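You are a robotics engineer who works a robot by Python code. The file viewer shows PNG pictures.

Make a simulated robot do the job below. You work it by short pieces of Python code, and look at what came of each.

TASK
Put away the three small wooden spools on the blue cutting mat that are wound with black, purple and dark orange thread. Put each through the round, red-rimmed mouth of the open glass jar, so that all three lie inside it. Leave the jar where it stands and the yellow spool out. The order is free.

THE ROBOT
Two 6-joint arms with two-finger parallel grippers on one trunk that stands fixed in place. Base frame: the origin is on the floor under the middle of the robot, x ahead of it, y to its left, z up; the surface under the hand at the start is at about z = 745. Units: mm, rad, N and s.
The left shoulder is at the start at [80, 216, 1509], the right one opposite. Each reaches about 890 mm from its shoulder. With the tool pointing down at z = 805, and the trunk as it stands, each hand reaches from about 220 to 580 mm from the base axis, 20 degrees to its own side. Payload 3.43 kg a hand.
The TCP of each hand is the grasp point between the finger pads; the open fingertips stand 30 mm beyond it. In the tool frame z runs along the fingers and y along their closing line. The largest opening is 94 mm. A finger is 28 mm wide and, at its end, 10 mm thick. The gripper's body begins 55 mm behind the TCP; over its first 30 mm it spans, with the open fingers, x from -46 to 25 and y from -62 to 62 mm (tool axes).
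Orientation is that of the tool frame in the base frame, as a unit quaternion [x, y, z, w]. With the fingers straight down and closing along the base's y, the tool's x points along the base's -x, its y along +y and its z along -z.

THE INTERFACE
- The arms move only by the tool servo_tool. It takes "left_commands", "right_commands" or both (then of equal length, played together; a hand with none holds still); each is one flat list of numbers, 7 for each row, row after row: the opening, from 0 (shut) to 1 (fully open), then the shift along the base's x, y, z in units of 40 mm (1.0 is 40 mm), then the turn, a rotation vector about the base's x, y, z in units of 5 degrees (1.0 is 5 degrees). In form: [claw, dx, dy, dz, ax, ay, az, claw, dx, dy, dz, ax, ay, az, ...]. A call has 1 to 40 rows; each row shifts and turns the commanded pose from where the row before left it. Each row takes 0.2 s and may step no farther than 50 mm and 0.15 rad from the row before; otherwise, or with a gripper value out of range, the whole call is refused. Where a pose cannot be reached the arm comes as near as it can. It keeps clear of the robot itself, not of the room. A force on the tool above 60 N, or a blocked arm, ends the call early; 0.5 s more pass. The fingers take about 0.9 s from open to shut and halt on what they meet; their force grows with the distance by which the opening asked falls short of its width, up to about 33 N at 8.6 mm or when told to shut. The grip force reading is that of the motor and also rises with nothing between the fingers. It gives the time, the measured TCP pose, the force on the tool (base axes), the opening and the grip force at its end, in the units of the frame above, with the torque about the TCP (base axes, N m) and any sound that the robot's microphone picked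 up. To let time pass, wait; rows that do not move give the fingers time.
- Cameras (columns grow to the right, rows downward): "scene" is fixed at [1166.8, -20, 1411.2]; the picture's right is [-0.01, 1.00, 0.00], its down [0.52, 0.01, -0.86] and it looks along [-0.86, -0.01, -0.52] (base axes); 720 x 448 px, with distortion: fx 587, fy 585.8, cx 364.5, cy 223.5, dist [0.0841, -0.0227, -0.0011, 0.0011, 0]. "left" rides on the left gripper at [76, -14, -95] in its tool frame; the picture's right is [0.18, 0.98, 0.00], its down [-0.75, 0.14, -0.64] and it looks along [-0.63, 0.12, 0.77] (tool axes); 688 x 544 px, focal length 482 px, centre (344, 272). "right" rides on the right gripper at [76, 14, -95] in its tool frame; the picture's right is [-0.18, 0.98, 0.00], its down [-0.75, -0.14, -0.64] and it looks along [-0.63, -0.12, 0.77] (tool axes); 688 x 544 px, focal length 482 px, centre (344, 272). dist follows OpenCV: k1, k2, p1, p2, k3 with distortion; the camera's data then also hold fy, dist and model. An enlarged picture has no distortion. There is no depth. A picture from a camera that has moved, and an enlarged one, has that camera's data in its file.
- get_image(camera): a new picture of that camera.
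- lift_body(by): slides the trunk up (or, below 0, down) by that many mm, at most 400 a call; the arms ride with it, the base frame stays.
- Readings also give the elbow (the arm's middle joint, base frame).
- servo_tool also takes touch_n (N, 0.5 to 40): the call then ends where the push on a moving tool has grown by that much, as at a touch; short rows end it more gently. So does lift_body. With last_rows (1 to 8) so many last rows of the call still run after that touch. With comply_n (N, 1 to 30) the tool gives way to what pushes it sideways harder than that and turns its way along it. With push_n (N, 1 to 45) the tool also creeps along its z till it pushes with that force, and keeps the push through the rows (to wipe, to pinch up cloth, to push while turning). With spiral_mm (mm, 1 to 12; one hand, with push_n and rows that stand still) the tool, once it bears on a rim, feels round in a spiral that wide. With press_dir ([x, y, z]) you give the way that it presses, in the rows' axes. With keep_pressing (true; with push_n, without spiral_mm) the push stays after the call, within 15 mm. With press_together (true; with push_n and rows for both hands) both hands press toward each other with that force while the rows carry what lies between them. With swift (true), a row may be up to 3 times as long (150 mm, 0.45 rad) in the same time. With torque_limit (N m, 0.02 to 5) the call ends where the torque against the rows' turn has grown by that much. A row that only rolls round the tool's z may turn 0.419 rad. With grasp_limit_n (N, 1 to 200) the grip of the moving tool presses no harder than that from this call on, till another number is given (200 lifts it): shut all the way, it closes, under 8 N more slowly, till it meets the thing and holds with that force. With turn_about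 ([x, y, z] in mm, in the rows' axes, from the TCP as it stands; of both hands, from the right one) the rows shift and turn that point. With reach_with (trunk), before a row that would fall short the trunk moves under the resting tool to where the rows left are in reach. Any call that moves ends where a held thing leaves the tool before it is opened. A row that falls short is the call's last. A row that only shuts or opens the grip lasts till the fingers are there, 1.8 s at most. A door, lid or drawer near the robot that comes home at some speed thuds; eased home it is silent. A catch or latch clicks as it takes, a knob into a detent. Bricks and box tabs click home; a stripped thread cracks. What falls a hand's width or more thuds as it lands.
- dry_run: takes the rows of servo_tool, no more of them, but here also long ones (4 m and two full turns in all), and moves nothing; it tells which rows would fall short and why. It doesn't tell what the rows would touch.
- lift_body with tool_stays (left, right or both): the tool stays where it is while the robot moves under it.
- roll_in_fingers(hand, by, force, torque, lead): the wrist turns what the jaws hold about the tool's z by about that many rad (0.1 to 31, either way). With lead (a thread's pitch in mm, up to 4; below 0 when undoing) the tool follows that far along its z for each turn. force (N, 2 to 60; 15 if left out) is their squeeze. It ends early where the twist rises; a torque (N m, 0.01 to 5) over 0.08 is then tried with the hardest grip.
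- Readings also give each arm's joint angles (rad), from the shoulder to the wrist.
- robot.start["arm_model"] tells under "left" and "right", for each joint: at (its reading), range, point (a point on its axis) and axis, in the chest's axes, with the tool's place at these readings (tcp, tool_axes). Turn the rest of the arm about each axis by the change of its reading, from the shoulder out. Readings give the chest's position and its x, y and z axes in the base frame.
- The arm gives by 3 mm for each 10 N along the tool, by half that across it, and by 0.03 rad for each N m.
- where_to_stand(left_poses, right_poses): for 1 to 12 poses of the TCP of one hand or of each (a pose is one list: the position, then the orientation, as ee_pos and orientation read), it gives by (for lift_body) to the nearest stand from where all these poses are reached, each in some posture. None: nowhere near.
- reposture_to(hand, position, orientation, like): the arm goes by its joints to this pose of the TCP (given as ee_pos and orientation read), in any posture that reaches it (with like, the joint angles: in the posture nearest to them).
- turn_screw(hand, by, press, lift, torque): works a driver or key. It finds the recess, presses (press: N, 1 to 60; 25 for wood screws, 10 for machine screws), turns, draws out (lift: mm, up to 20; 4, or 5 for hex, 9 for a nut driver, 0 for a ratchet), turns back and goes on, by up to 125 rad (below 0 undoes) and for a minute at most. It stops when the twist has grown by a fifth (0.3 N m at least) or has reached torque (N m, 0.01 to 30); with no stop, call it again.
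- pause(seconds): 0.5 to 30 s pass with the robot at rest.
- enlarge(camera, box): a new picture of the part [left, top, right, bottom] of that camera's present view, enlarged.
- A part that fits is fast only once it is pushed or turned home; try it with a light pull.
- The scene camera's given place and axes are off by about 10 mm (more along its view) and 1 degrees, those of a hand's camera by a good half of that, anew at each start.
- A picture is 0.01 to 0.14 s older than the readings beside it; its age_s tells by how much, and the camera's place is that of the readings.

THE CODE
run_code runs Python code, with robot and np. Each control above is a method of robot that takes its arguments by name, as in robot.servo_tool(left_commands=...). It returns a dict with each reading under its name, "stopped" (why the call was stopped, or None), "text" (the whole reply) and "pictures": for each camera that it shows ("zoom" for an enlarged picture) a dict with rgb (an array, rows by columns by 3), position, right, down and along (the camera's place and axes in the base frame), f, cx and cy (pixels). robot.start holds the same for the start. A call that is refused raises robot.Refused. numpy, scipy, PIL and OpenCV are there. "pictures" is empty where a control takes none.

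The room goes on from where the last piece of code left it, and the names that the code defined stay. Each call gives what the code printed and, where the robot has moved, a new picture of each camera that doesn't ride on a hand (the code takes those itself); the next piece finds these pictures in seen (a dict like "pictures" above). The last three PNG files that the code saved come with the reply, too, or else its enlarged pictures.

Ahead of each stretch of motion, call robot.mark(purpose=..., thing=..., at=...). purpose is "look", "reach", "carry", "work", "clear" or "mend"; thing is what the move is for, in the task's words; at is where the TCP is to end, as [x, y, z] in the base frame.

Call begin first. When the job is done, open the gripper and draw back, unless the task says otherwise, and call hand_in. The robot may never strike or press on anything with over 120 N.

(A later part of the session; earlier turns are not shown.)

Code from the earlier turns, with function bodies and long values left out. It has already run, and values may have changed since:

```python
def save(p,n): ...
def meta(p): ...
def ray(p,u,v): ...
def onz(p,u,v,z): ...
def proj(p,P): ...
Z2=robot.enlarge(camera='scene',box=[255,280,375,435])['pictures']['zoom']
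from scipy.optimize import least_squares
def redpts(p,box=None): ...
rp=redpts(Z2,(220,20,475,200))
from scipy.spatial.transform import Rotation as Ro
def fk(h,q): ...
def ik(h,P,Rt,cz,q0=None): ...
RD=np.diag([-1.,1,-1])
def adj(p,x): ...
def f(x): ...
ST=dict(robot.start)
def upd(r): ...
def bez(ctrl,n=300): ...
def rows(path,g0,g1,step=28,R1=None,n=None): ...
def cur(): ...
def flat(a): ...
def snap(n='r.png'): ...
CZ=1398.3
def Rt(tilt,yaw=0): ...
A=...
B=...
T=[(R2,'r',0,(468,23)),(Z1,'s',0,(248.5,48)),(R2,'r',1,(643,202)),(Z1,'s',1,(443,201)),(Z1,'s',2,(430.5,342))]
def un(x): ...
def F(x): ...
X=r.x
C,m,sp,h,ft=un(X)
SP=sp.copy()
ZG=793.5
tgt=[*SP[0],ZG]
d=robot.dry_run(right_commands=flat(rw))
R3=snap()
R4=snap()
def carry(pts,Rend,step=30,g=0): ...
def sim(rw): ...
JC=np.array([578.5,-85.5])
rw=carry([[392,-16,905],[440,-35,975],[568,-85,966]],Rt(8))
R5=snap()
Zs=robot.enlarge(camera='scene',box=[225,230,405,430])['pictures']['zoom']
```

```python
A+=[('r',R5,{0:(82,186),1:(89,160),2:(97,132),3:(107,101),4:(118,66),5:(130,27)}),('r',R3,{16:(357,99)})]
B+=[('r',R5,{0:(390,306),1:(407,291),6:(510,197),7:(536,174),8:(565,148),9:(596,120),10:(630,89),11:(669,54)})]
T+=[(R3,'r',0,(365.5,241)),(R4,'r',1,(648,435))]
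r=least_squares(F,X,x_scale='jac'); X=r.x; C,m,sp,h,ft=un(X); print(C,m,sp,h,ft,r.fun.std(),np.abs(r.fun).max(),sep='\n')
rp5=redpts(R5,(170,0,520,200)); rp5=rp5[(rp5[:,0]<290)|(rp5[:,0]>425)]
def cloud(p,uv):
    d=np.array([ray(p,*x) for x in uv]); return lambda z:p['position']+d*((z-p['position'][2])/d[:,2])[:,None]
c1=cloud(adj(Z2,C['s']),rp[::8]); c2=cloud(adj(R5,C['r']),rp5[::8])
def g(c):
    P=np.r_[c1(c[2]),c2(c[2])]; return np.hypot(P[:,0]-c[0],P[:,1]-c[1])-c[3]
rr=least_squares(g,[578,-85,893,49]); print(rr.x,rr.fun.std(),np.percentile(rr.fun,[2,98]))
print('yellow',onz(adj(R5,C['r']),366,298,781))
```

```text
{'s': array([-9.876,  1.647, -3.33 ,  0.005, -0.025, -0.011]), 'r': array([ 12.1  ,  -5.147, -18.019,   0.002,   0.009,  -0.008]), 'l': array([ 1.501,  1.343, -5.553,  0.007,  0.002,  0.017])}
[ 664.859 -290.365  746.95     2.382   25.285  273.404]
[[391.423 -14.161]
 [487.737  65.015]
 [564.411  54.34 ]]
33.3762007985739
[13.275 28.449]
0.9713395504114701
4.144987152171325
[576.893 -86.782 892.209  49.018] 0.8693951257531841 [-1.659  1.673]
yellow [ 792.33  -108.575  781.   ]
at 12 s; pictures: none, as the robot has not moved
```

```python
JC=rr.x[:2].copy(); SP=sp.copy()
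tgt=[588,-86.7,849]
robot.mark(purpose='carry',thing='purple spool',at=tgt)
rw=carry([[582,-86.7,935],tgt],Rt(8),step=22)
upd(robot.servo_tool(right_commands=flat(rw))); R6=snap()
Zs=robot.enlarge(camera='scene',box=[225,250,405,440])['pictures']['zoom']; save(Zs,'z.png')
```

```text
{'stopped': None, 't': 13.9, 'right_ee_pos': [586.5, -85.4, 858.3], 'right_orientation': [0.0, 0.998, -0.002, 0.069], 'right_wrist_force': [-2.0, -2.0, 17.1], 'right_grip_width': 27.2, 'right_grip_force': 12.4, 'right_joint angles': [-0.267, 0.412, 0.0, 1.211, -0.037, -1.492, 0.265], 'chest position': [-3.4, -0.8, 1397.7]}
at 14 s; pictures: scene, r.png, z.png
```

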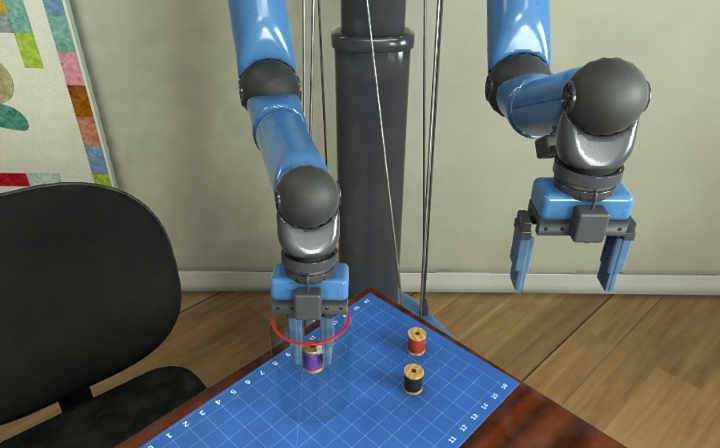

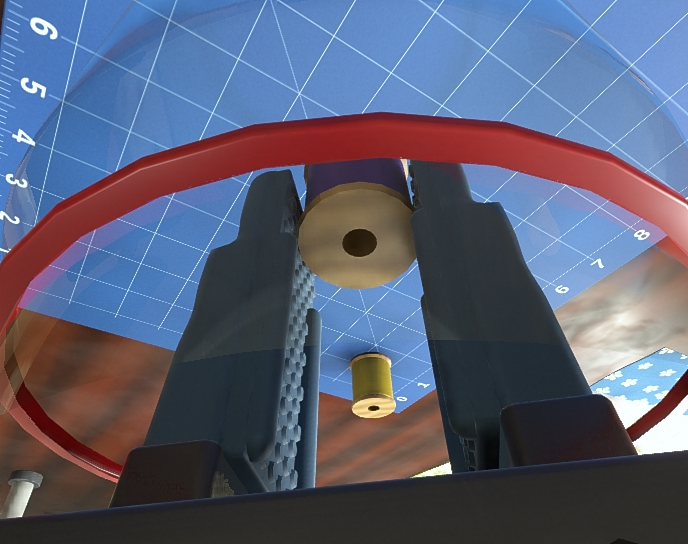

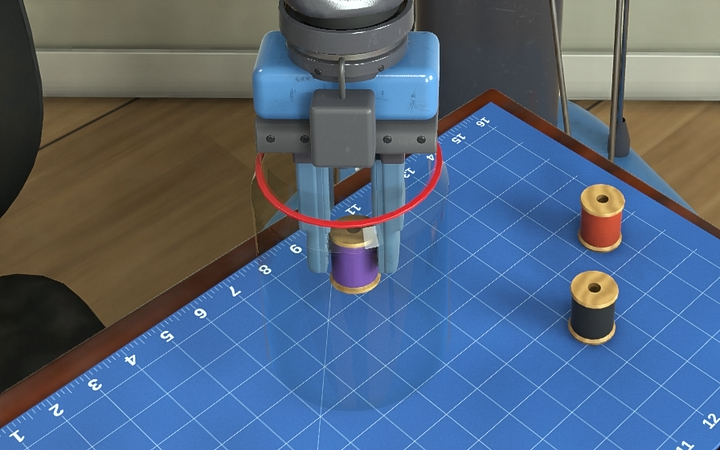

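```python
print(ST['text'])
rp6=redpts(Zs,(240,130,460,240)); c3=cloud(adj(Zs,C['s']),rp6[::2])(892.2)
print(least_squares(lambda c:np.hypot(c3[:,0]-c[0],c3[:,1]-c[1])-49,[577,-87]).x)
```

```text
t: 13.9
left_ee_pos: [595.3, 220.6, 993.8]
left_orientation: [0.0, 1.0, -0.001, 0.001]
left_wrist_force: [-0.4, 0.1, -0.1]
left_ft_torque: [-0.01, -0.03, -0.01]
left_grip_width: 93.8
left_grip_force: 0.0
left_joint angles: [0.01, 0.524, 0.0, 1.464, 0.0, -1.988, -0.01]
left_elbow: [295.5, 216.9, 1105.7]
right_ee_pos: [586.5, -85.4, 858.3]
right_orientation: [0.0, 0.998, -0.002, 0.069]
right_wrist_force: [-2.0, -2.0, 17.1]
right_ft_torque: [0.05, 0.44, 0.05]
right_grip_width: 27.2
right_grip_force: 12.4
right_joint angles: [-0.267, 0.412, 0.0, 1.211, -0.037, -1.492, 0.265]
right_elbow: [248.9, -167.7, 1079.5]
right joints allow a turn about the tool's z of: [2.618, -3.142]
trunk travel left (down, up): [-730.0, 110.0]
chest position: [-3.4, -0.8, 1397.7]
chest axes: [[1.0, -0.0003, 0.003], [0.0003, 1.0, 0.0], [-0.003, 0.0, 1.0]]
[577.613 -86.281]
at 14 s; pictures: none, as the robot has not moved
```

```python
o=robot.enlarge(camera='scene',box=[260,275,365,385]); save(o['pictures']['zoom'],'z.png'); print(o['text']); Zc=o['pictures']['zoom']
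o=robot.get_image(camera='right'); print(o['text']); print(meta(o['pictures']['right']),meta(R6))
```

```text
4.11 times; it has an f, cx and cy of its own
taken
{'position': array([496.3, -71. , 942.8]), 'right': array([0.181, 0.983, 0.025]), 'down': array([ 0.659, -0.14 ,  0.739]), 'along': array([ 0.73 , -0.117, -0.673]), 'f': 482.1, 'cx': 344.0, 'cy': 272.0, 'age_s': 0.026} {'position': array([496.3, -71. , 942.8]), 'right': array([0.181, 0.983, 0.025]), 'down': array([ 0.659, -0.14 ,  0.739]), 'along': array([ 0.73 , -0.117, -0.673]), 'f': 482.1, 'cx': 344.0, 'cy': 272.0, 'age_s': 0.026}
at 14 s; pictures: z.png
```

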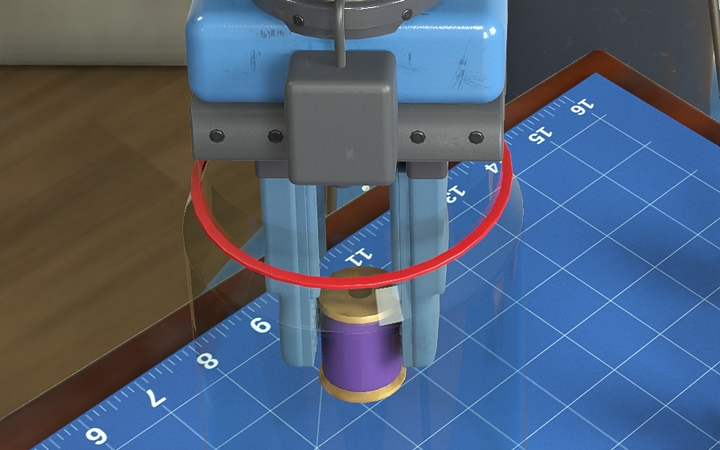

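```python
robot.mark(purpose='mend',thing='purple spool',at=[586,-86,864])
upd(robot.servo_tool(right_commands=[0,-0.02,0,0.19,0,0,0, 0,-0.02,0,0.19,0,0,0])); print(ST['right_ft_torque']); R7=snap()
p=adj(R7,C['r']); Rq=Ro.from_quat(ST['right_orientation'])
o_=Rq.inv().apply(p['position']-cur())
for uv,y in [((608,397),30),((502,407),14),((500,205),28),((527,275),29),((590,395),29),((128,450),-30),((220,443),-14)]:
    d=Rq.inv().apply(ray(p,*uv)); print(uv,o_+d*(y-o_[1])/d[1])
```

```text
{'stopped': None, 't': 14.7, 'right_ee_pos': [584.6, -84.1, 864.0], 'right_orientation': [-0.001, 0.998, -0.003, 0.07], 'right_wrist_force': [-0.3, 0.4, -0.1], 'right_grip_width': 27.2, 'right_grip_force': 12.2, 'right_joint angles': [-0.271, 0.396, 0.0, 1.257, -0.044, -1.518, 0.269], 'chest position': [-0.2, -0.1, 1398.6]}
[-0.01, 0.0, 0.01]
(608, 397) [ 15.051  30.    -40.341]
(502, 407) [ 37.183  14.    -54.685]
(500, 205) [15.497 28.     2.068]
(527, 275) [ 10.303  29.    -12.248]
(590, 395) [ 12.859  29.    -38.346]
(128, 450) [ 15.943 -30.    -40.858]
(220, 443) [ 22.455 -14.    -45.535]
at 15 s; pictures: scene, r.png
```

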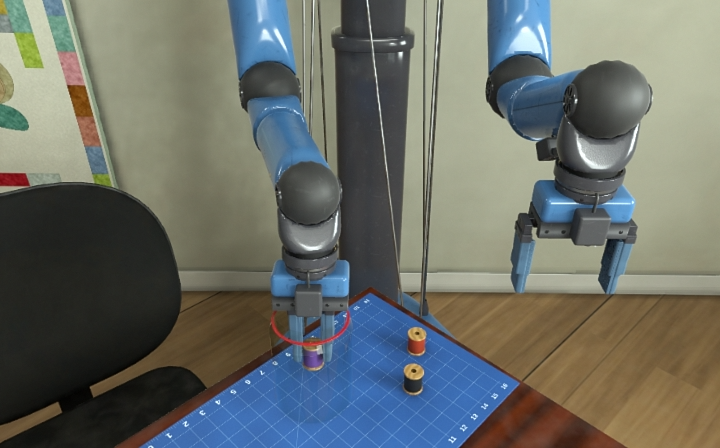

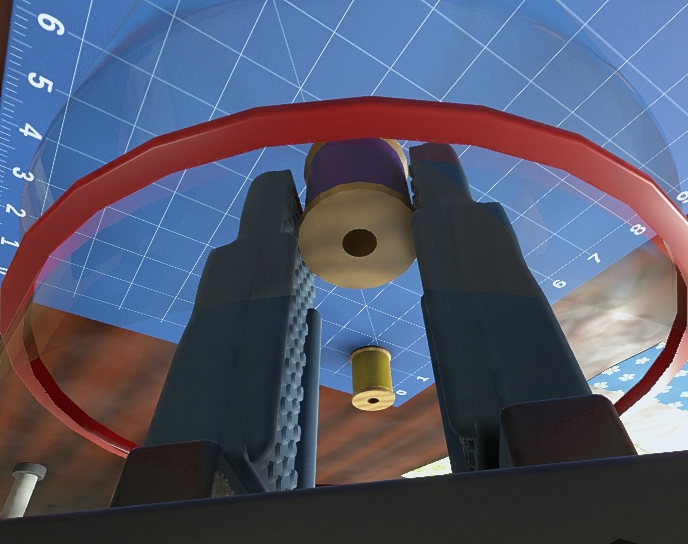

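```python
robot.mark(purpose='clear',thing='purple spool',at=[572,-84,940])
upd(robot.servo_tool(right_commands=[0.37,0,0,0,0,0,0])); print(ST['text']); R8=snap()
Zs=robot.enlarge(camera='scene',box=[225,250,405,440])['pictures']['zoom']; save(Zs,'z.png')
```

```text
{'stopped': None, 't': 15.8, 'right_ee_pos': [585.2, -83.4, 864.5], 'right_orientation': [-0.001, 0.998, -0.003, 0.069], 'right_wrist_force': [-0.8, 0.0, 1.0], 'right_grip_width': 38.3, 'right_grip_force': 0.0, 'right_joint angles': [-0.271, 0.398, 0.0, 1.255, -0.044, -1.52, 0.269], 'chest position': [0.2, -0.2, 1398.7]}
t: 15.8
left_ee_pos: [597.5, 220.8, 992.2]
left_orientation: [0.0, 1.0, -0.001, 0.0]
left_wrist_force: [-0.3, -0.7, -0.1]
left_mean force: [0.04, 0.05, 0.2]
left_ft_torque: [-0.01, 0.02, 0.0]
left_grip_width: 93.8
left_grip_force: 0.0
left_joint angles: [0.01, 0.525, 0.0, 1.464, 0.0, -1.99, -0.01]
left_elbow: [292.6, 217.4, 1102.1]
right_ee_pos: [585.2, -83.4, 864.5]
right_orientation: [-0.001, 0.998, -0.003, 0.069]
right_wrist_force: [-0.8, 0.0, 1.0]
right_mean force: [0.05, -0.05, -0.36]
right_ft_torque: [0.0, 0.01, 0.0]
right_grip_width: 38.3
right_grip_force: 0.0
right_joint angles: [-0.271, 0.398, 0.0, 1.255, -0.044, -1.52, 0.269]
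right_elbow: [246.2, -168.9, 1079.2]
right joints allow a turn about the tool's z of: [2.618, -3.142]
trunk travel left (down, up): [-730.0, 110.0]
chest position: [0.2, -0.2, 1398.7]
chest axes: [[1.0, 0.0, -0.0003], [0.0, 1.0, 0.0], [0.0003, 0.0, 1.0]]
at 16 s; pictures: scene, r.png, z.png
```

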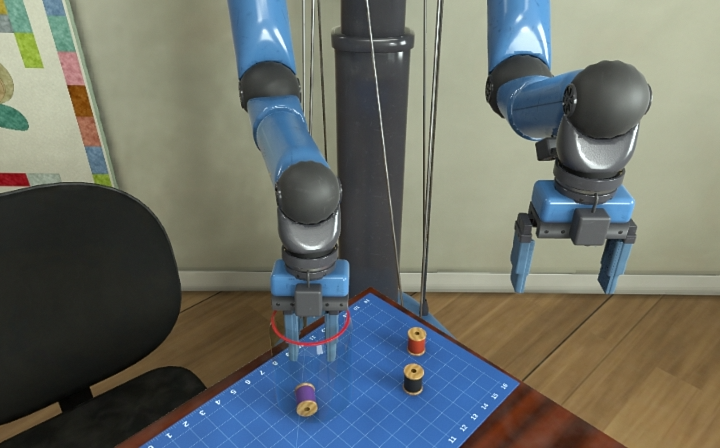

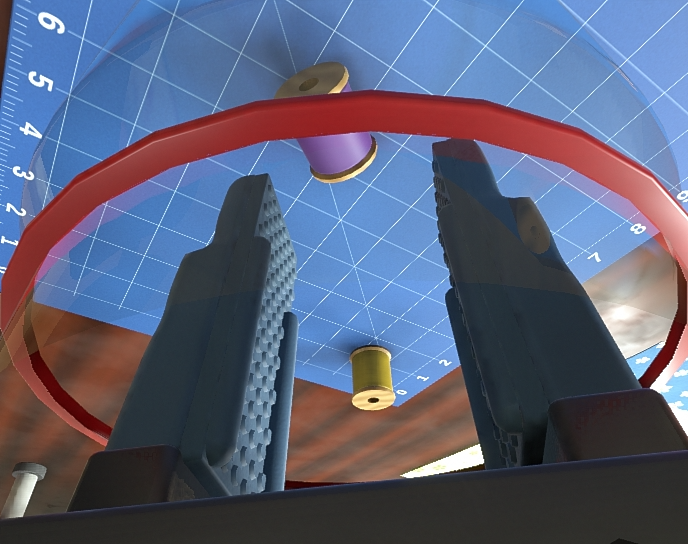

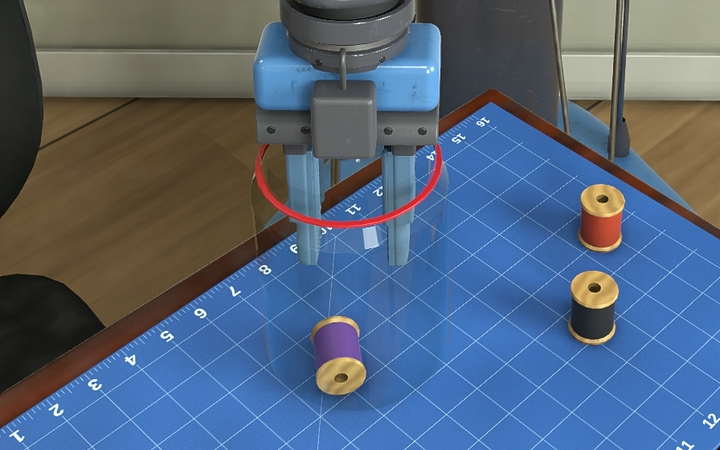

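```python
def handpts(w,held):
    P=[]
    for z,t,xw in [(30,10,14),(15,11,14),(2,15,16),(-15,16,16),(-30,17,16)]:
        P+=[[sx*xw,sy*(w/2+k*t),z] for sx in(-1,0,1) for sy in(-1,1) for k in(0,1)]
    for z in(-38,-55,-70,-85,-100,-120):
        P+=[[x,y,z] for x in np.linspace(-46,25,9) for y in np.linspace(-62,62,15)]
    P+=[[x,y,z] for x in(60,80,100) for y in(-15,15,40) for z in(-70,-95,-120)]
    if held: P+=[[15*np.cos(a),15*np.sin(a),47] for a in np.arange(0,6.28,.5)]
    return np.array(P,float)
def sim(rw,held=False):
    P=cur(); R=Ro.from_quat(ST['right_orientation'])
    for r_ in rw:
        cl=1e9
        for k in range(4):
            P=P+r_[1:4]*10; R=Ro.from_rotvec(np.radians(r_[4:]*1.25))*R
            Q=P+R.apply(handpts(28 if held else r_[0]*94+2,held)); rad=np.hypot(*(Q[:,:2]-JC).T)
            cl=min(cl,np.hypot(np.maximum(0,np.abs(rad-51)-4),np.maximum(0,Q[:,2]-894)).min())
        q,e=ik('right',P,R.as_matrix(),CZ); print(P.round(),'g',r_[0].round(2),'clear',round(cl),'wrist',q[5].round(2),'elbow',q[3].round(2),round(e,1))
def out_and_to(xy):
    a=cur(); b=np.array([577,-86,918.])
    path=np.r_[bez([a,b],60),bez([b,b+(b-a)/np.linalg.norm(b-a)*55,[*xy,995],[*xy,860]])[1:],bez([[*xy,860],[*xy,ZG]],60)[1:]]
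    rw=rows(path,0.37,0.37,step=30,R1=RD); P=a+np.cumsum(rw[:,1:4],0)*40
    i=int(np.argmax(P[:,2])); rw[i:,0]=np.minimum(0.56,0.37+0.05*np.arange(1,len(rw)-i+1)); return rw,i
rw,i=out_and_to(SP[1]); sim(rw); print(robot.dry_run(right_commands=flat(rw))['text'])
```

```text
[584. -84. 875.] g 0.37 clear 3 wrist -1.56 elbow 1.29 0.0
[581. -85. 890.] g 0.37 clear 5 wrist -1.61 elbow 1.34 0.0
[578. -86. 909.] g 0.37 clear 7 wrist -1.68 elbow 1.4 0.0
[574. -84. 930.] g 0.37 clear 12 wrist -1.75 elbow 1.47 0.0
[564. -70. 947.] g 0.37 clear 12 wrist -1.82 elbow 1.52 0.0
[551. -49. 957.] g 0.37 clear 24 wrist -1.86 elbow 1.56 0.0
[537. -26. 961.] g 0.42 clear 33 wrist -1.89 elbow 1.58 0.0
[524.  -1. 958.] g 0.47 clear 36 wrist -1.89 elbow 1.57 0.0
[511.  22. 949.] g 0.52 clear 36 wrist -1.88 elbow 1.55 0.0
[500.  42. 932.] g 0.56 clear 44 wrist -1.83 elbow 1.5 0.0
[492.  56. 909.] g 0.56 clear 60 wrist -1.77 elbow 1.43 0.0
[489.  63. 885.] g 0.56 clear 53 wrist -1.7 elbow 1.35 0.0
[488.  65. 860.] g 0.56 clear 45 wrist -1.63 elbow 1.26 0.0
[488.  65. 839.] g 0.56 clear 45 wrist -1.56 elbow 1.18 0.0
[488.  65. 820.] g 0.56 clear 45 wrist -1.5 elbow 1.1 0.0
[488.  65. 805.] g 0.56 clear 45 wrist -1.45 elbow 1.03 0.0
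[488.  65. 794.] g 0.56 clear 45 wrist -1.41 elbow 0.97 0.0
every row is in reach
at 16 s; pictures: scene
```

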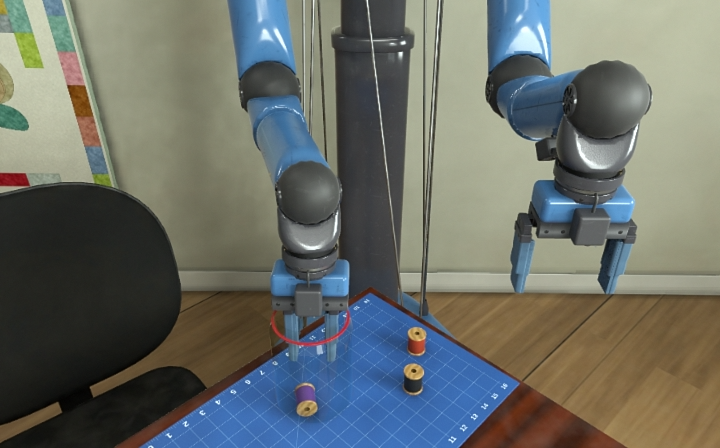

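```python
def out_and_to(xy):
    a=cur(); b=np.array([576,-86.5,927.])
    path=np.r_[bez([a,b],60),bez([b,b+(b-a)/np.linalg.norm(b-a)*50,[*xy,990],[*xy,860]])[1:],bez([[*xy,860],[*xy,ZG]],60)[1:]]
    rw=rows(path,0.37,0.37,step=30,R1=RD); P=a+np.cumsum(rw[:,1:4],0)*40
    i=int(np.argmax(P[:,2])); rw[i:,0]=np.minimum(0.56,0.37+0.065*np.arange(1,len(rw)-i+1)); return rw,i
rw,i=out_and_to(SP[1]+[-0.5,1])
robot.mark(purpose='reach',thing='dark orange spool',at=flat([*SP[1],ZG]))
upd(robot.servo_tool(right_commands=flat(rw))); R9=snap()
print(onz(adj(R9,C['r']),359,242,780.4),proj(adj(R9,C['r']),[*SP[1],780.4]))
```

```text
{'stopped': None, 't': 19.7, 'right_ee_pos': [486.8, 64.9, 793.4], 'right_orientation': [0.001, 1.0, 0.001, 0.001], 'right_wrist_force': [0.7, 0.3, 0.2], 'right_grip_width': 52.5, 'right_grip_force': 0.0, 'right_joint angles': [-0.606, 0.431, 0.0, 0.986, 0.0, -1.412, 0.607], 'chest position': [0.3, -0.2, 1398.7]}
[486.177  65.952 780.4  ] [356.155 248.025]
at 20 s; pictures: scene, r.png
```

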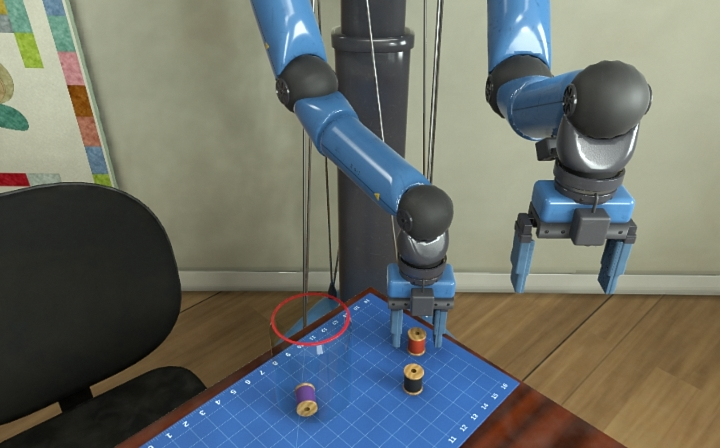

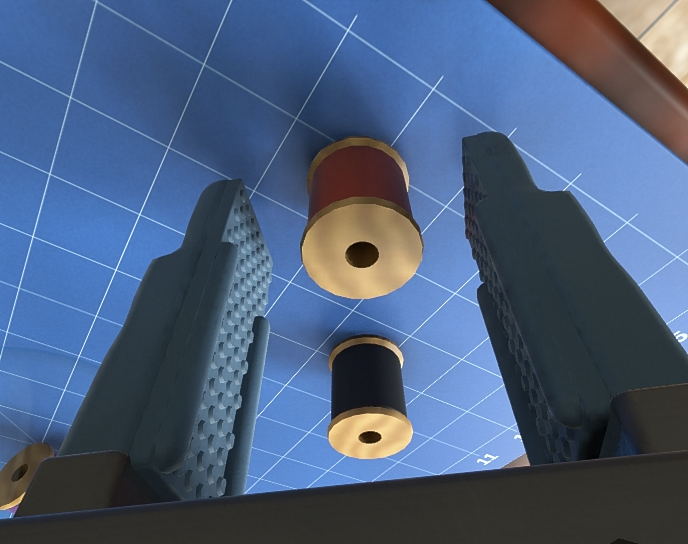

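```python
print('orange',onz(adj(R9,C['r']),362,254.5,780.4),'black',onz(adj(R9,C['r']),370.5,437,780.4))
upd(robot.servo_tool(right_commands=[0,0,0,0,0,0,0],grasp_limit_n=15)); R10=snap()
def into(xy,zend=868):
    a=cur(); b=a+[0,0,60]; c=np.array([*xy,935.])
    path=np.r_[bez([a,b],60),bez([b,b+[0,0,150],c+[0,0,65],c])[1:],bez([c,[*xy,zend]],60)[1:]]
    return rows(path,0,0,step=27,R1=RD)
rw=into([577,-86.5]); sim(rw,True); print(robot.dry_run(right_commands=flat(rw))['text'])
```

```text
orange [489.862  66.014 780.4  ] black [566.474  55.716 780.4  ]
{'stopped': None, 't': 21.6, 'right_ee_pos': [486.7, 64.9, 792.9], 'right_orientation': [0.001, 1.0, 0.0, 0.0], 'right_wrist_force': [0.0, 0.2, 1.2], 'right_grip_width': 27.7, 'right_grip_force': 12.4, 'right_joint angles': [-0.606, 0.433, 0.0, 0.983, 0.0, -1.412, 0.606], 'chest position': [0.0, -0.3, 1398.7]}
[487.  65. 803.] g 0.0 clear 45 wrist -1.45 elbow 1.02 0.0
[487.  65. 816.] g 0.0 clear 45 wrist -1.49 elbow 1.08 0.0
[487.  65. 831.] g 0.0 clear 45 wrist -1.55 elbow 1.14 0.0
[487.  65. 850.] g 0.0 clear 45 wrist -1.61 elbow 1.21 0.0
[487.  64. 870.] g 0.0 clear 45 wrist -1.68 elbow 1.28 0.0
[489.  61. 892.] g 0.0 clear 48 wrist -1.75 elbow 1.35 0.0
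[493.  54. 915.] g 0.0 clear 57 wrist -1.81 elbow 1.41 0.0
[500.  43. 936.] g 0.0 clear 69 wrist -1.88 elbow 1.46 0.0
[509.  27. 954.] g 0.0 clear 58 wrist -1.93 elbow 1.5 0.0
[520.   8. 967.] g 0.0 clear 48 wrist -1.96 elbow 1.53 0.0
[533. -13. 975.] g 0.0 clear 38 wrist -1.98 elbow 1.53 0.0
[546. -35. 977.] g 0.0 clear 35 wrist -1.98 elbow 1.52 0.0
[559. -56. 974.] g 0.0 clear 33 wrist -1.96 elbow 1.49 0.0
[570. -74. 963.] g 0.0 clear 27 wrist -1.92 elbow 1.45 0.0
[576. -85. 945.] g 0.0 clear 27 wrist -1.87 elbow 1.39 0.0
[577. -87. 925.] g 0.0 clear 19 wrist -1.81 elbow 1.34 0.0
[577. -87. 907.] g 0.0 clear 17 wrist -1.75 elbow 1.29 0.0
[577. -87. 891.] g 0.0 clear 14 wrist -1.71 elbow 1.25 0.0
[577. -87. 878.] g 0.0 clear 13 wrist -1.66 elbow 1.21 0.0
[577. -87. 868.] g 0.0 clear 12 wrist -1.63 elbow 1.17 0.0
every row is in reach
at 22 s; pictures: scene, r.png
```

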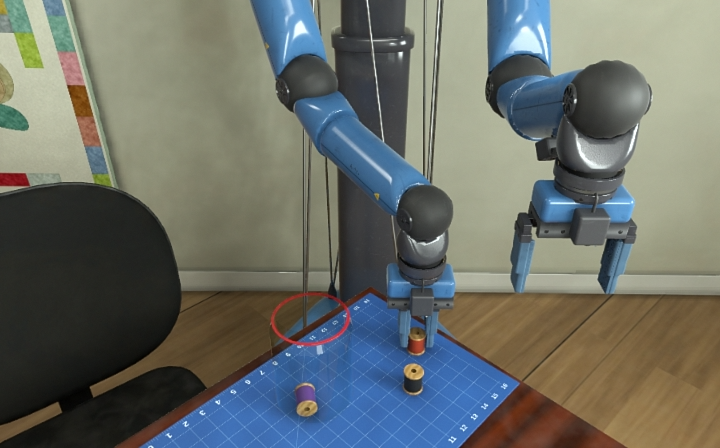

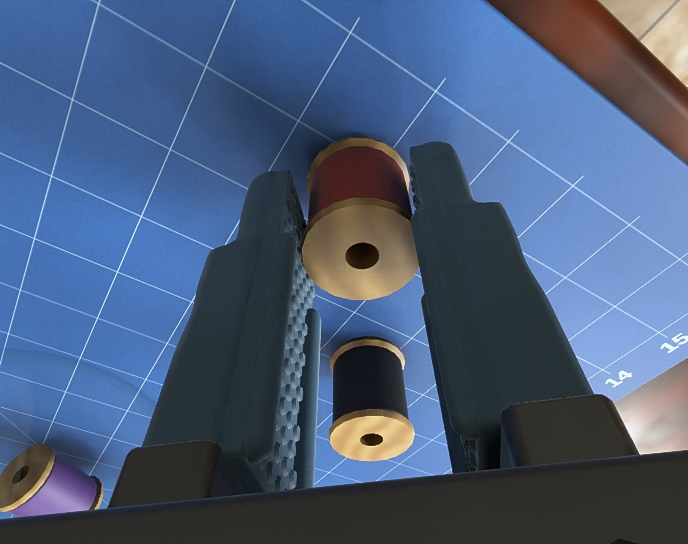

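```python
def into(xy,zend=868):
    a=cur(); b=a+[0,0,60]; c=np.array([*xy,935.])
    path=np.r_[bez([a,b],60),bez([b,b+[0,0,138],c+[0,0,58],c])[1:],bez([c,[*xy,zend]],60)[1:]]
    return rows(path,0,0,step=27,R1=RD)
rw=into([575,-86.5])
robot.mark(purpose='carry',thing='dark orange spool',at=[575,-86.5,868])
upd(robot.servo_tool(right_commands=flat(rw))); print(ST['right_ft_torque']); R11=snap()
Zs=robot.enlarge(camera='scene',box=[225,250,405,440])['pictures']['zoom']; save(Zs,'z.png')
```

```text
{'stopped': None, 't': 25.8, 'right_ee_pos': [574.9, -86.4, 868.0], 'right_orientation': [0.001, 1.0, 0.0, 0.0], 'right_wrist_force': [0.6, -0.1, 0.4], 'right_grip_width': 27.7, 'right_grip_force': 12.0, 'right_joint angles': [-0.253, 0.452, 0.0, 1.189, 0.002, -1.639, 0.253], 'chest position': [0.3, -0.3, 1398.7]}
[0.01, 0.01, -0.04]
at 26 s; pictures: scene, r.png, z.png
```

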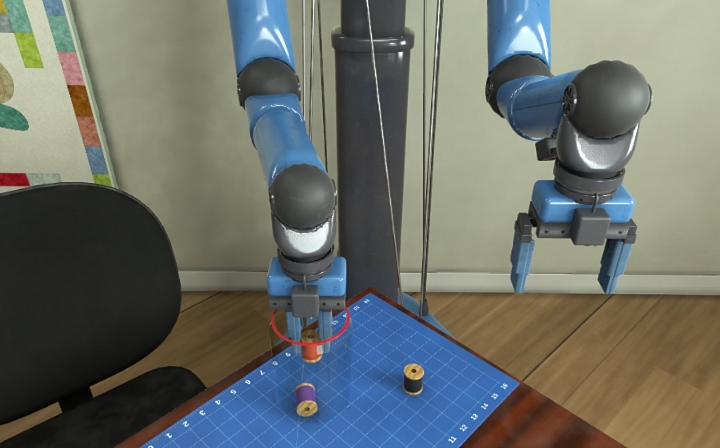

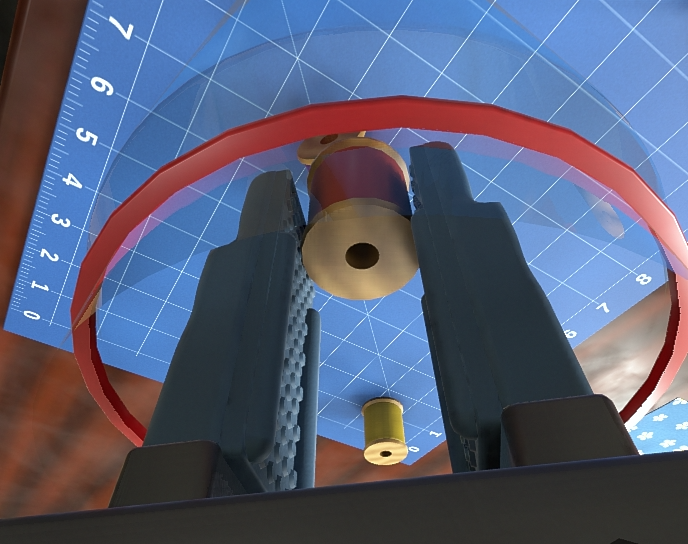

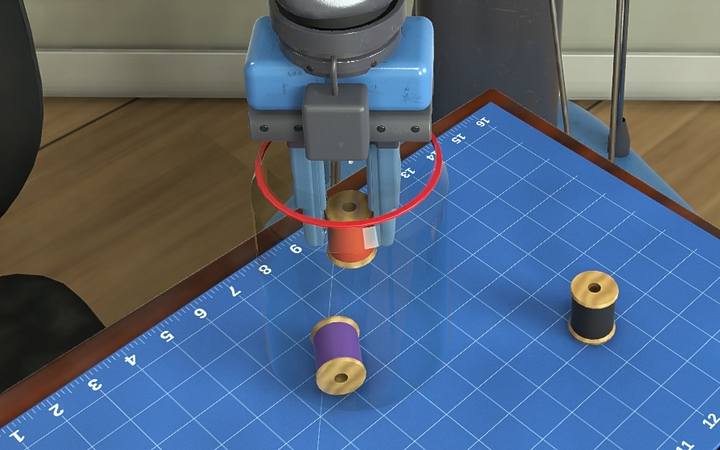

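```python
robot.mark(purpose='clear',thing='dark orange spool',at=[575,-86.5,935])
upd(robot.servo_tool(right_commands=[0.37,0,0,0,0,0,0])); print([l for l in ST['text'].split('\n') if 'sound' in l or 'heard' in l])
Zs=robot.enlarge(camera='scene',box=[225,250,405,440])['pictures']['zoom']; save(Zs,'z.png')
KB=np.array([565.5,55.5])
rw,i=out_and_to(KB); sim(rw); print(robot.dry_run(right_commands=flat(rw))['text'])
```

```text
{'stopped': None, 't': 27.0, 'right_ee_pos': [574.5, -86.4, 867.8], 'right_orientation': [0.0, 1.0, 0.001, 0.0], 'right_wrist_force': [0.1, -0.2, -0.2], 'right_grip_width': 34.9, 'right_grip_force': 0.2, 'right_joint angles': [-0.253, 0.452, 0.0, 1.189, 0.002, -1.639, 0.255], 'chest position': [0.2, -0.3, 1398.7]}
[]
[575. -86. 879.] g 0.37 clear 8 wrist -1.67 elbow 1.22 0.0
[575. -86. 894.] g 0.37 clear 9 wrist -1.72 elbow 1.27 0.0
[576. -86. 913.] g 0.37 clear 9 wrist -1.78 elbow 1.32 0.0
[576. -85. 935.] g 0.37 clear 14 wrist -1.84 elbow 1.37 0.0
[575. -69. 953.] g 0.37 clear 19 wrist -1.88 elbow 1.4 0.0
[573. -44. 962.] g 0.44 clear 31 wrist -1.9 elbow 1.39 0.0
[571. -17. 961.] g 0.5 clear 37 wrist -1.88 elbow 1.35 0.0
[569.  10. 952.] g 0.56 clear 28 wrist -1.83 elbow 1.28 0.0
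[567.  32. 934.] g 0.56 clear 25 wrist -1.77 elbow 1.19 0.0
[566.  46. 911.] g 0.56 clear 30 wrist -1.68 elbow 1.09 0.0
[566.  53. 886.] g 0.56 clear 38 wrist -1.59 elbow 0.98 0.0
[566.  55. 861.] g 0.56 clear 26 wrist -1.5 elbow 0.87 0.0
[566.  55. 839.] g 0.56 clear 25 wrist -1.41 elbow 0.76 0.0
[566.  55. 820.] g 0.56 clear 25 wrist -1.31 elbow 0.63 0.0
[566.  55. 805.] g 0.56 clear 25 wrist -1.21 elbow 0.47 0.0
[566.  55. 793.] g 0.56 clear 25 wrist -1.06 elbow 0.22 0.7
every row is in reach
at 27 s; pictures: scene, z.png
```

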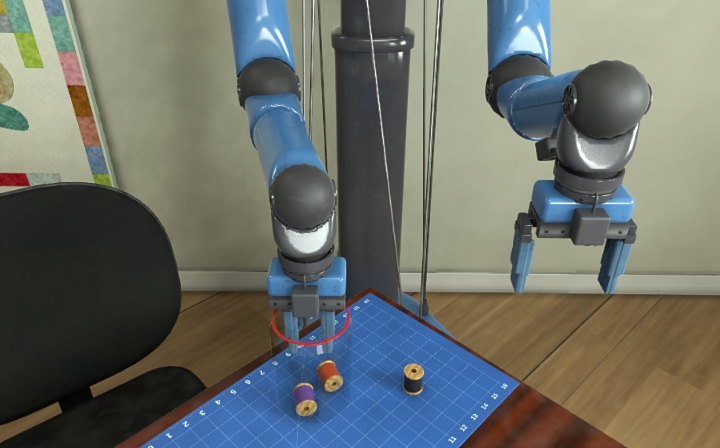

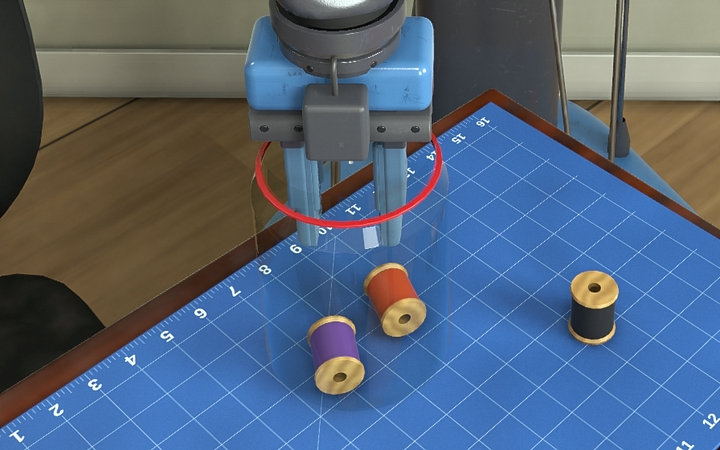

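```python
rw,i=out_and_to(KB+[-2.5,0])
n=len(rw); w=np.zeros(n); w[4:n-3]=1; w/=w.sum()
rv=(Ro.from_matrix(Rt(8))*Ro.from_quat(ST['right_orientation']).inv()).as_rotvec(); rw[:,4:]=w[:,None]*np.degrees(rv)/5
sim(rw); d=robot.dry_run(right_commands=flat(rw)); print(d['text'])
if 'short' not in d['text']:
    robot.mark(purpose='reach',thing='black spool',at=[563,55.5,ZG])
    upd(robot.servo_tool(right_commands=flat(rw))); R12=snap()
```

```text
[575. -86. 879.] g 0.37 clear 8 wrist -1.67 elbow 1.22 0.0
[575. -86. 894.] g 0.37 clear 9 wrist -1.72 elbow 1.27 0.0
[576. -86. 913.] g 0.37 clear 9 wrist -1.78 elbow 1.32 0.0
[576. -85. 935.] g 0.37 clear 14 wrist -1.84 elbow 1.37 0.0
[575. -69. 953.] g 0.37 clear 19 wrist -1.87 elbow 1.41 0.0
[573. -44. 962.] g 0.44 clear 31 wrist -1.88 elbow 1.42 0.0
[570. -17. 961.] g 0.5 clear 37 wrist -1.86 elbow 1.4 0.0
[568.  10. 952.] g 0.56 clear 28 wrist -1.8 elbow 1.35 0.0
[565.  32. 934.] g 0.56 clear 25 wrist -1.73 elbow 1.28 0.0
[564.  46. 911.] g 0.56 clear 30 wrist -1.64 elbow 1.2 0.0
[563.  53. 886.] g 0.56 clear 39 wrist -1.55 elbow 1.12 0.0
[563.  55. 861.] g 0.56 clear 26 wrist -1.46 elbow 1.04 0.0
[563.  56. 839.] g 0.56 clear 25 wrist -1.37 elbow 0.96 0.0
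[563.  56. 820.] g 0.56 clear 25 wrist -1.3 elbow 0.86 0.0
[563.  56. 805.] g 0.56 clear 25 wrist -1.23 elbow 0.77 0.0
[563.  56. 793.] g 0.56 clear 25 wrist -1.17 elbow 0.7 0.0
every row is in reach
{'stopped': None, 't': 30.7, 'right_ee_pos': [564.4, 56.4, 792.6], 'right_orientation': [-0.004, 0.998, 0.0, 0.069], 'right_wrist_force': [0.1, 0.3, 0.2], 'right_grip_width': 52.6, 'right_grip_force': 0.0, 'right_joint angles': [-0.538, 0.604, 0.0, 0.681, -0.077, -1.166, 0.557], 'chest position': [0.3, -0.1, 1398.7]}
at 31 s; pictures: scene, r.png
```

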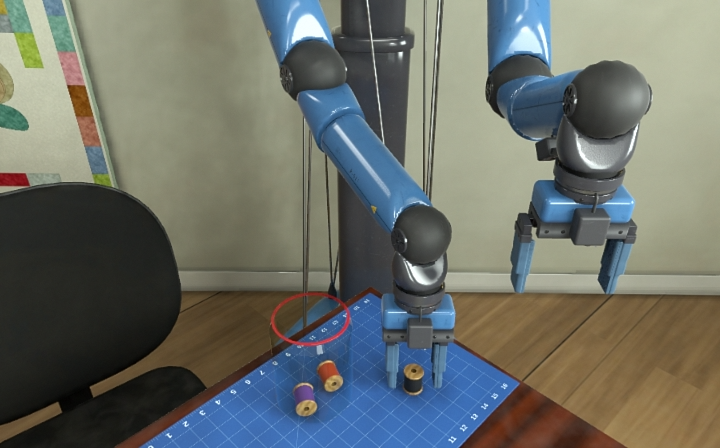

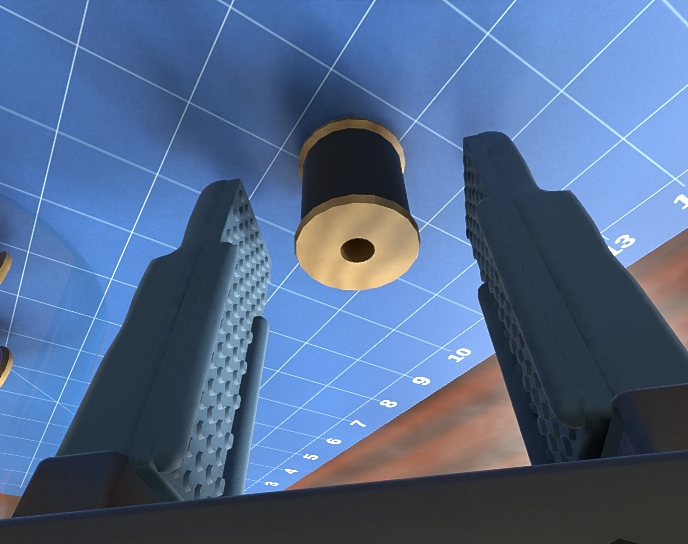

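```python
upd(robot.servo_tool(right_commands=[0,0,0,0,0,0,0],grasp_limit_n=15))
rw=into([576,-87]); n=len(rw); w=np.zeros(n); w[3:n-5]=1; w/=w.sum()
rv=(Ro.from_matrix(RD)*Ro.from_quat(ST['right_orientation']).inv()).as_rotvec(); rw[:,4:]=w[:,None]*np.degrees(rv)/5
sim(rw,True); d=robot.dry_run(right_commands=flat(rw)); print(d['text'])
if 25<ST['right_grip_width']<31 and 'short' not in d['text']:
    robot.mark(purpose='carry',thing='black spool',at=[576,-87,868])
    upd(robot.servo_tool(right_commands=flat(rw)))
R13=snap()
Zs=robot.enlarge(camera='scene',box=[225,250,405,440])['pictures']['zoom']; save(Zs,'z.png')
```

```text
{'stopped': None, 't': 32.4, 'right_ee_pos': [564.1, 56.9, 792.8], 'right_orientation': [-0.004, 0.997, 0.0, 0.073], 'right_wrist_force': [-0.2, 0.0, 1.4], 'right_grip_width': 27.6, 'right_grip_force': 13.2, 'right_joint angles': [-0.539, 0.6, 0.0, 0.689, -0.082, -1.166, 0.56], 'chest position': [0.1, -0.2, 1398.7]}
[564.  57. 803.] g 0.0 clear 27 wrist -1.21 elbow 0.76 0.0
[564.  57. 816.] g 0.0 clear 27 wrist -1.27 elbow 0.84 0.0
[564.  57. 833.] g 0.0 clear 27 wrist -1.34 elbow 0.93 0.0
[564.  57. 853.] g 0.0 clear 27 wrist -1.42 elbow 1.0 0.0
[564.  56. 874.] g 0.0 clear 27 wrist -1.5 elbow 1.07 0.0
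[565.  51. 897.] g 0.0 clear 35 wrist -1.59 elbow 1.15 0.0
[565.  42. 920.] g 0.0 clear 50 wrist -1.68 elbow 1.23 0.0
[567.  27. 941.] g 0.0 clear 39 wrist -1.76 elbow 1.3 0.0
[568.   7. 958.] g 0.0 clear 29 wrist -1.82 elbow 1.36 0.0
[570. -17. 968.] g 0.0 clear 25 wrist -1.88 elbow 1.41 0.0
[572. -43. 971.] g 0.0 clear 27 wrist -1.91 elbow 1.43 0.0
[574. -67. 965.] g 0.0 clear 26 wrist -1.91 elbow 1.44 0.0
[576. -84. 949.] g 0.0 clear 26 wrist -1.88 elbow 1.4 0.0
[576. -87. 928.] g 0.0 clear 19 wrist -1.82 elbow 1.35 0.0
[576. -87. 908.] g 0.0 clear 18 wrist -1.76 elbow 1.3 0.0
[576. -87. 892.] g 0.0 clear 13 wrist -1.71 elbow 1.26 0.0
[576. -87. 878.] g 0.0 clear 12 wrist -1.67 elbow 1.21 0.0
[576. -87. 868.] g 0.0 clear 12 wrist -1.64 elbow 1.18 0.0
every row is in reach
{'stopped': None, 't': 36.4, 'right_ee_pos': [576.7, -89.6, 867.1], 'right_orientation': [0.002, 1.0, 0.001, -0.003], 'right_wrist_force': [-0.5, 0.3, -0.5], 'right_grip_width': 27.5, 'right_grip_force': 12.2, 'right_joint angles': [-0.25, 0.457, 0.0, 1.182, 0.002, -1.642, 0.253], 'chest position': [0.3, -0.2, 1398.7]}
at 36 s; pictures: scene, r.png, z.png
```

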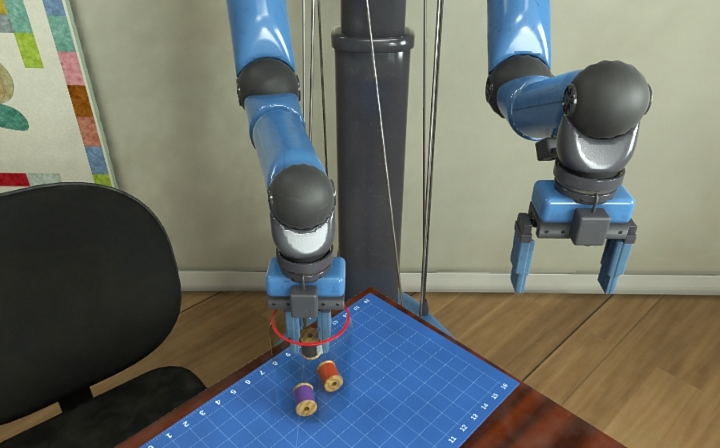

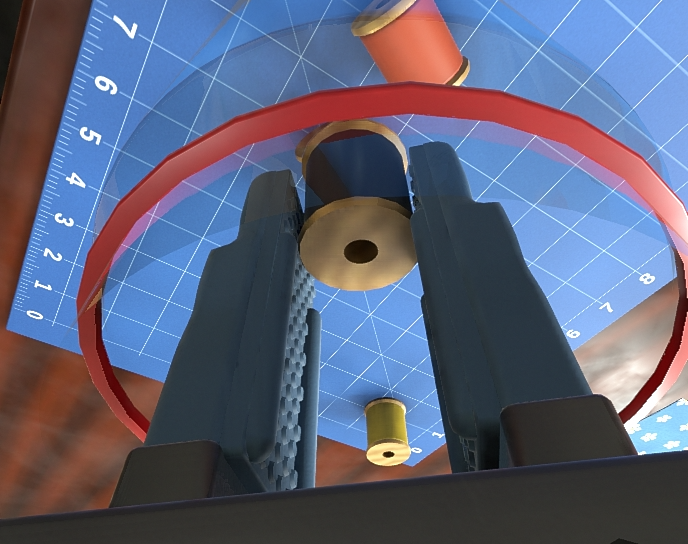

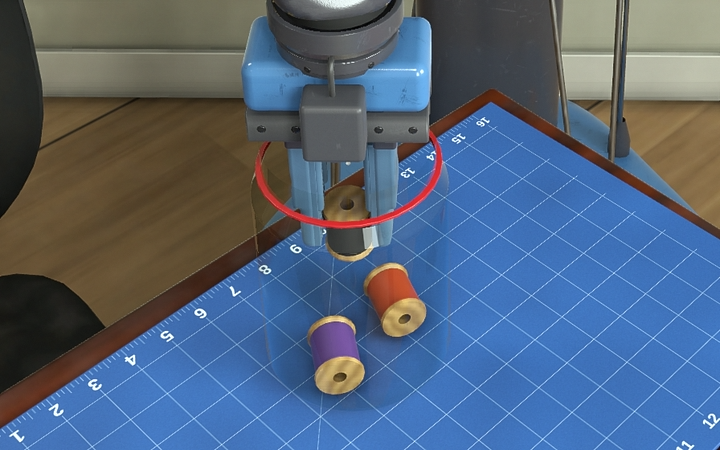

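```python
end=[592,-215,975]
robot.mark(purpose='clear',thing='black spool',at=end)
upd(robot.servo_tool(right_commands=[0.37,0,0,0,0,0,0]))
a=cur(); b=np.array([577,-87.5,930.])
rw=rows(np.r_[bez([a,b],60),bez([b,b+[0,0,42],[582,-130,972],end])[1:]],0.37,0.37,step=28)
P=a+np.cumsum(rw[:,1:4],0)*40; i=int(np.argmax(P[:,2]>955)); rw[i:,0]=np.linspace(0.37,1,len(rw)-i+1)[1:]
sim(rw); d=robot.dry_run(right_commands=flat(rw)); print(d['text'])
if 'short' not in d['text']: upd(robot.servo_tool(right_commands=flat(rw)))
R14=snap()
Zs=robot.enlarge(camera='scene',box=[255,280,375,435])['pictures']['zoom']; save(Zs,'z.png')
c3=cloud(adj(Zs,C['s']),redpts(Zs,(220,20,475,200))[::4])(892.2)
print('jar',least_squares(lambda c:np.hypot(c3[:,0]-c[0],c3[:,1]-c[1])-49,[577,-87]).x,JC)
```

```text
{'stopped': None, 't': 37.2, 'right_ee_pos': [576.4, -89.2, 868.8], 'right_orientation': [0.002, 1.0, 0.001, -0.002], 'right_wrist_force': [0.6, 0.0, -0.2], 'right_grip_width': 34.5, 'right_grip_force': 0.0, 'right_joint angles': [-0.25, 0.459, 0.0, 1.183, 0.002, -1.644, 0.253], 'chest position': [0.2, -0.3, 1398.7]}
[577. -89. 881.] g 0.37 clear 7 wrist -1.68 elbow 1.22 0.0
[577. -88. 899.] g 0.37 clear 8 wrist -1.73 elbow 1.27 0.0
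[577. -88. 922.] g 0.37 clear 12 wrist -1.8 elbow 1.33 0.0
[577. -91. 947.] g 0.37 clear 14 wrist -1.87 elbow 1.4 0.0
[ 580. -111.  964.] g 0.48 clear 27 wrist -1.93 elbow 1.44 0.0
[ 583. -137.  970.] g 0.58 clear 42 wrist -1.95 elbow 1.46 0.0
[ 586. -163.  973.] g 0.68 clear 48 wrist -1.95 elbow 1.47 0.0
[ 588. -185.  974.] g 0.79 clear 49 wrist -1.96 elbow 1.47 0.0
[ 591. -203.  975.] g 0.9 clear 50 wrist -1.96 elbow 1.46 0.0
[ 592. -215.  975.] g 1.0 clear 51 wrist -1.95 elbow 1.46 0.0
every row is in reach
{'stopped': None, 't': 40.0, 'right_ee_pos': [593.5, -214.7, 974.4], 'right_orientation': [0.001, 1.0, 0.001, -0.003], 'right_wrist_force': [-0.1, -0.4, -1.0], 'right_grip_width': 94.1, 'right_grip_force': 0.1, 'right_joint angles': [0.0, 0.496, 0.0, 1.454, 0.002, -1.955, 0.003], 'chest position': [0.2, -0.2, 1398.7]}
jar [577.629 -86.391] [576.893 -86.782]
at 40 s; pictures: scene, r.png, z.png
```

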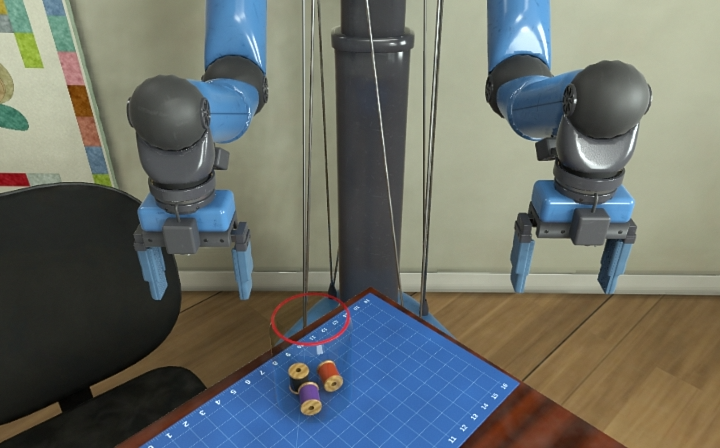

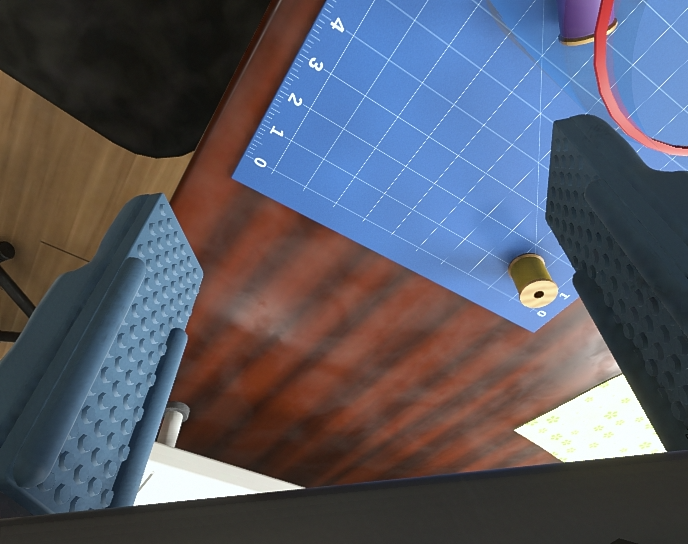

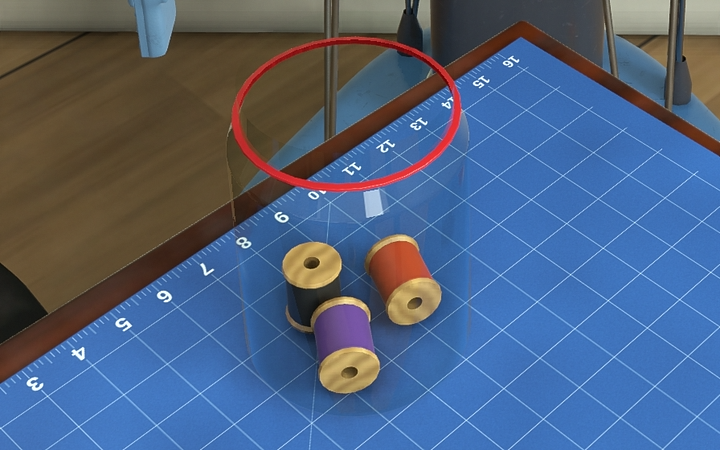

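Request:
hand_in()

```text
Handed in.
```

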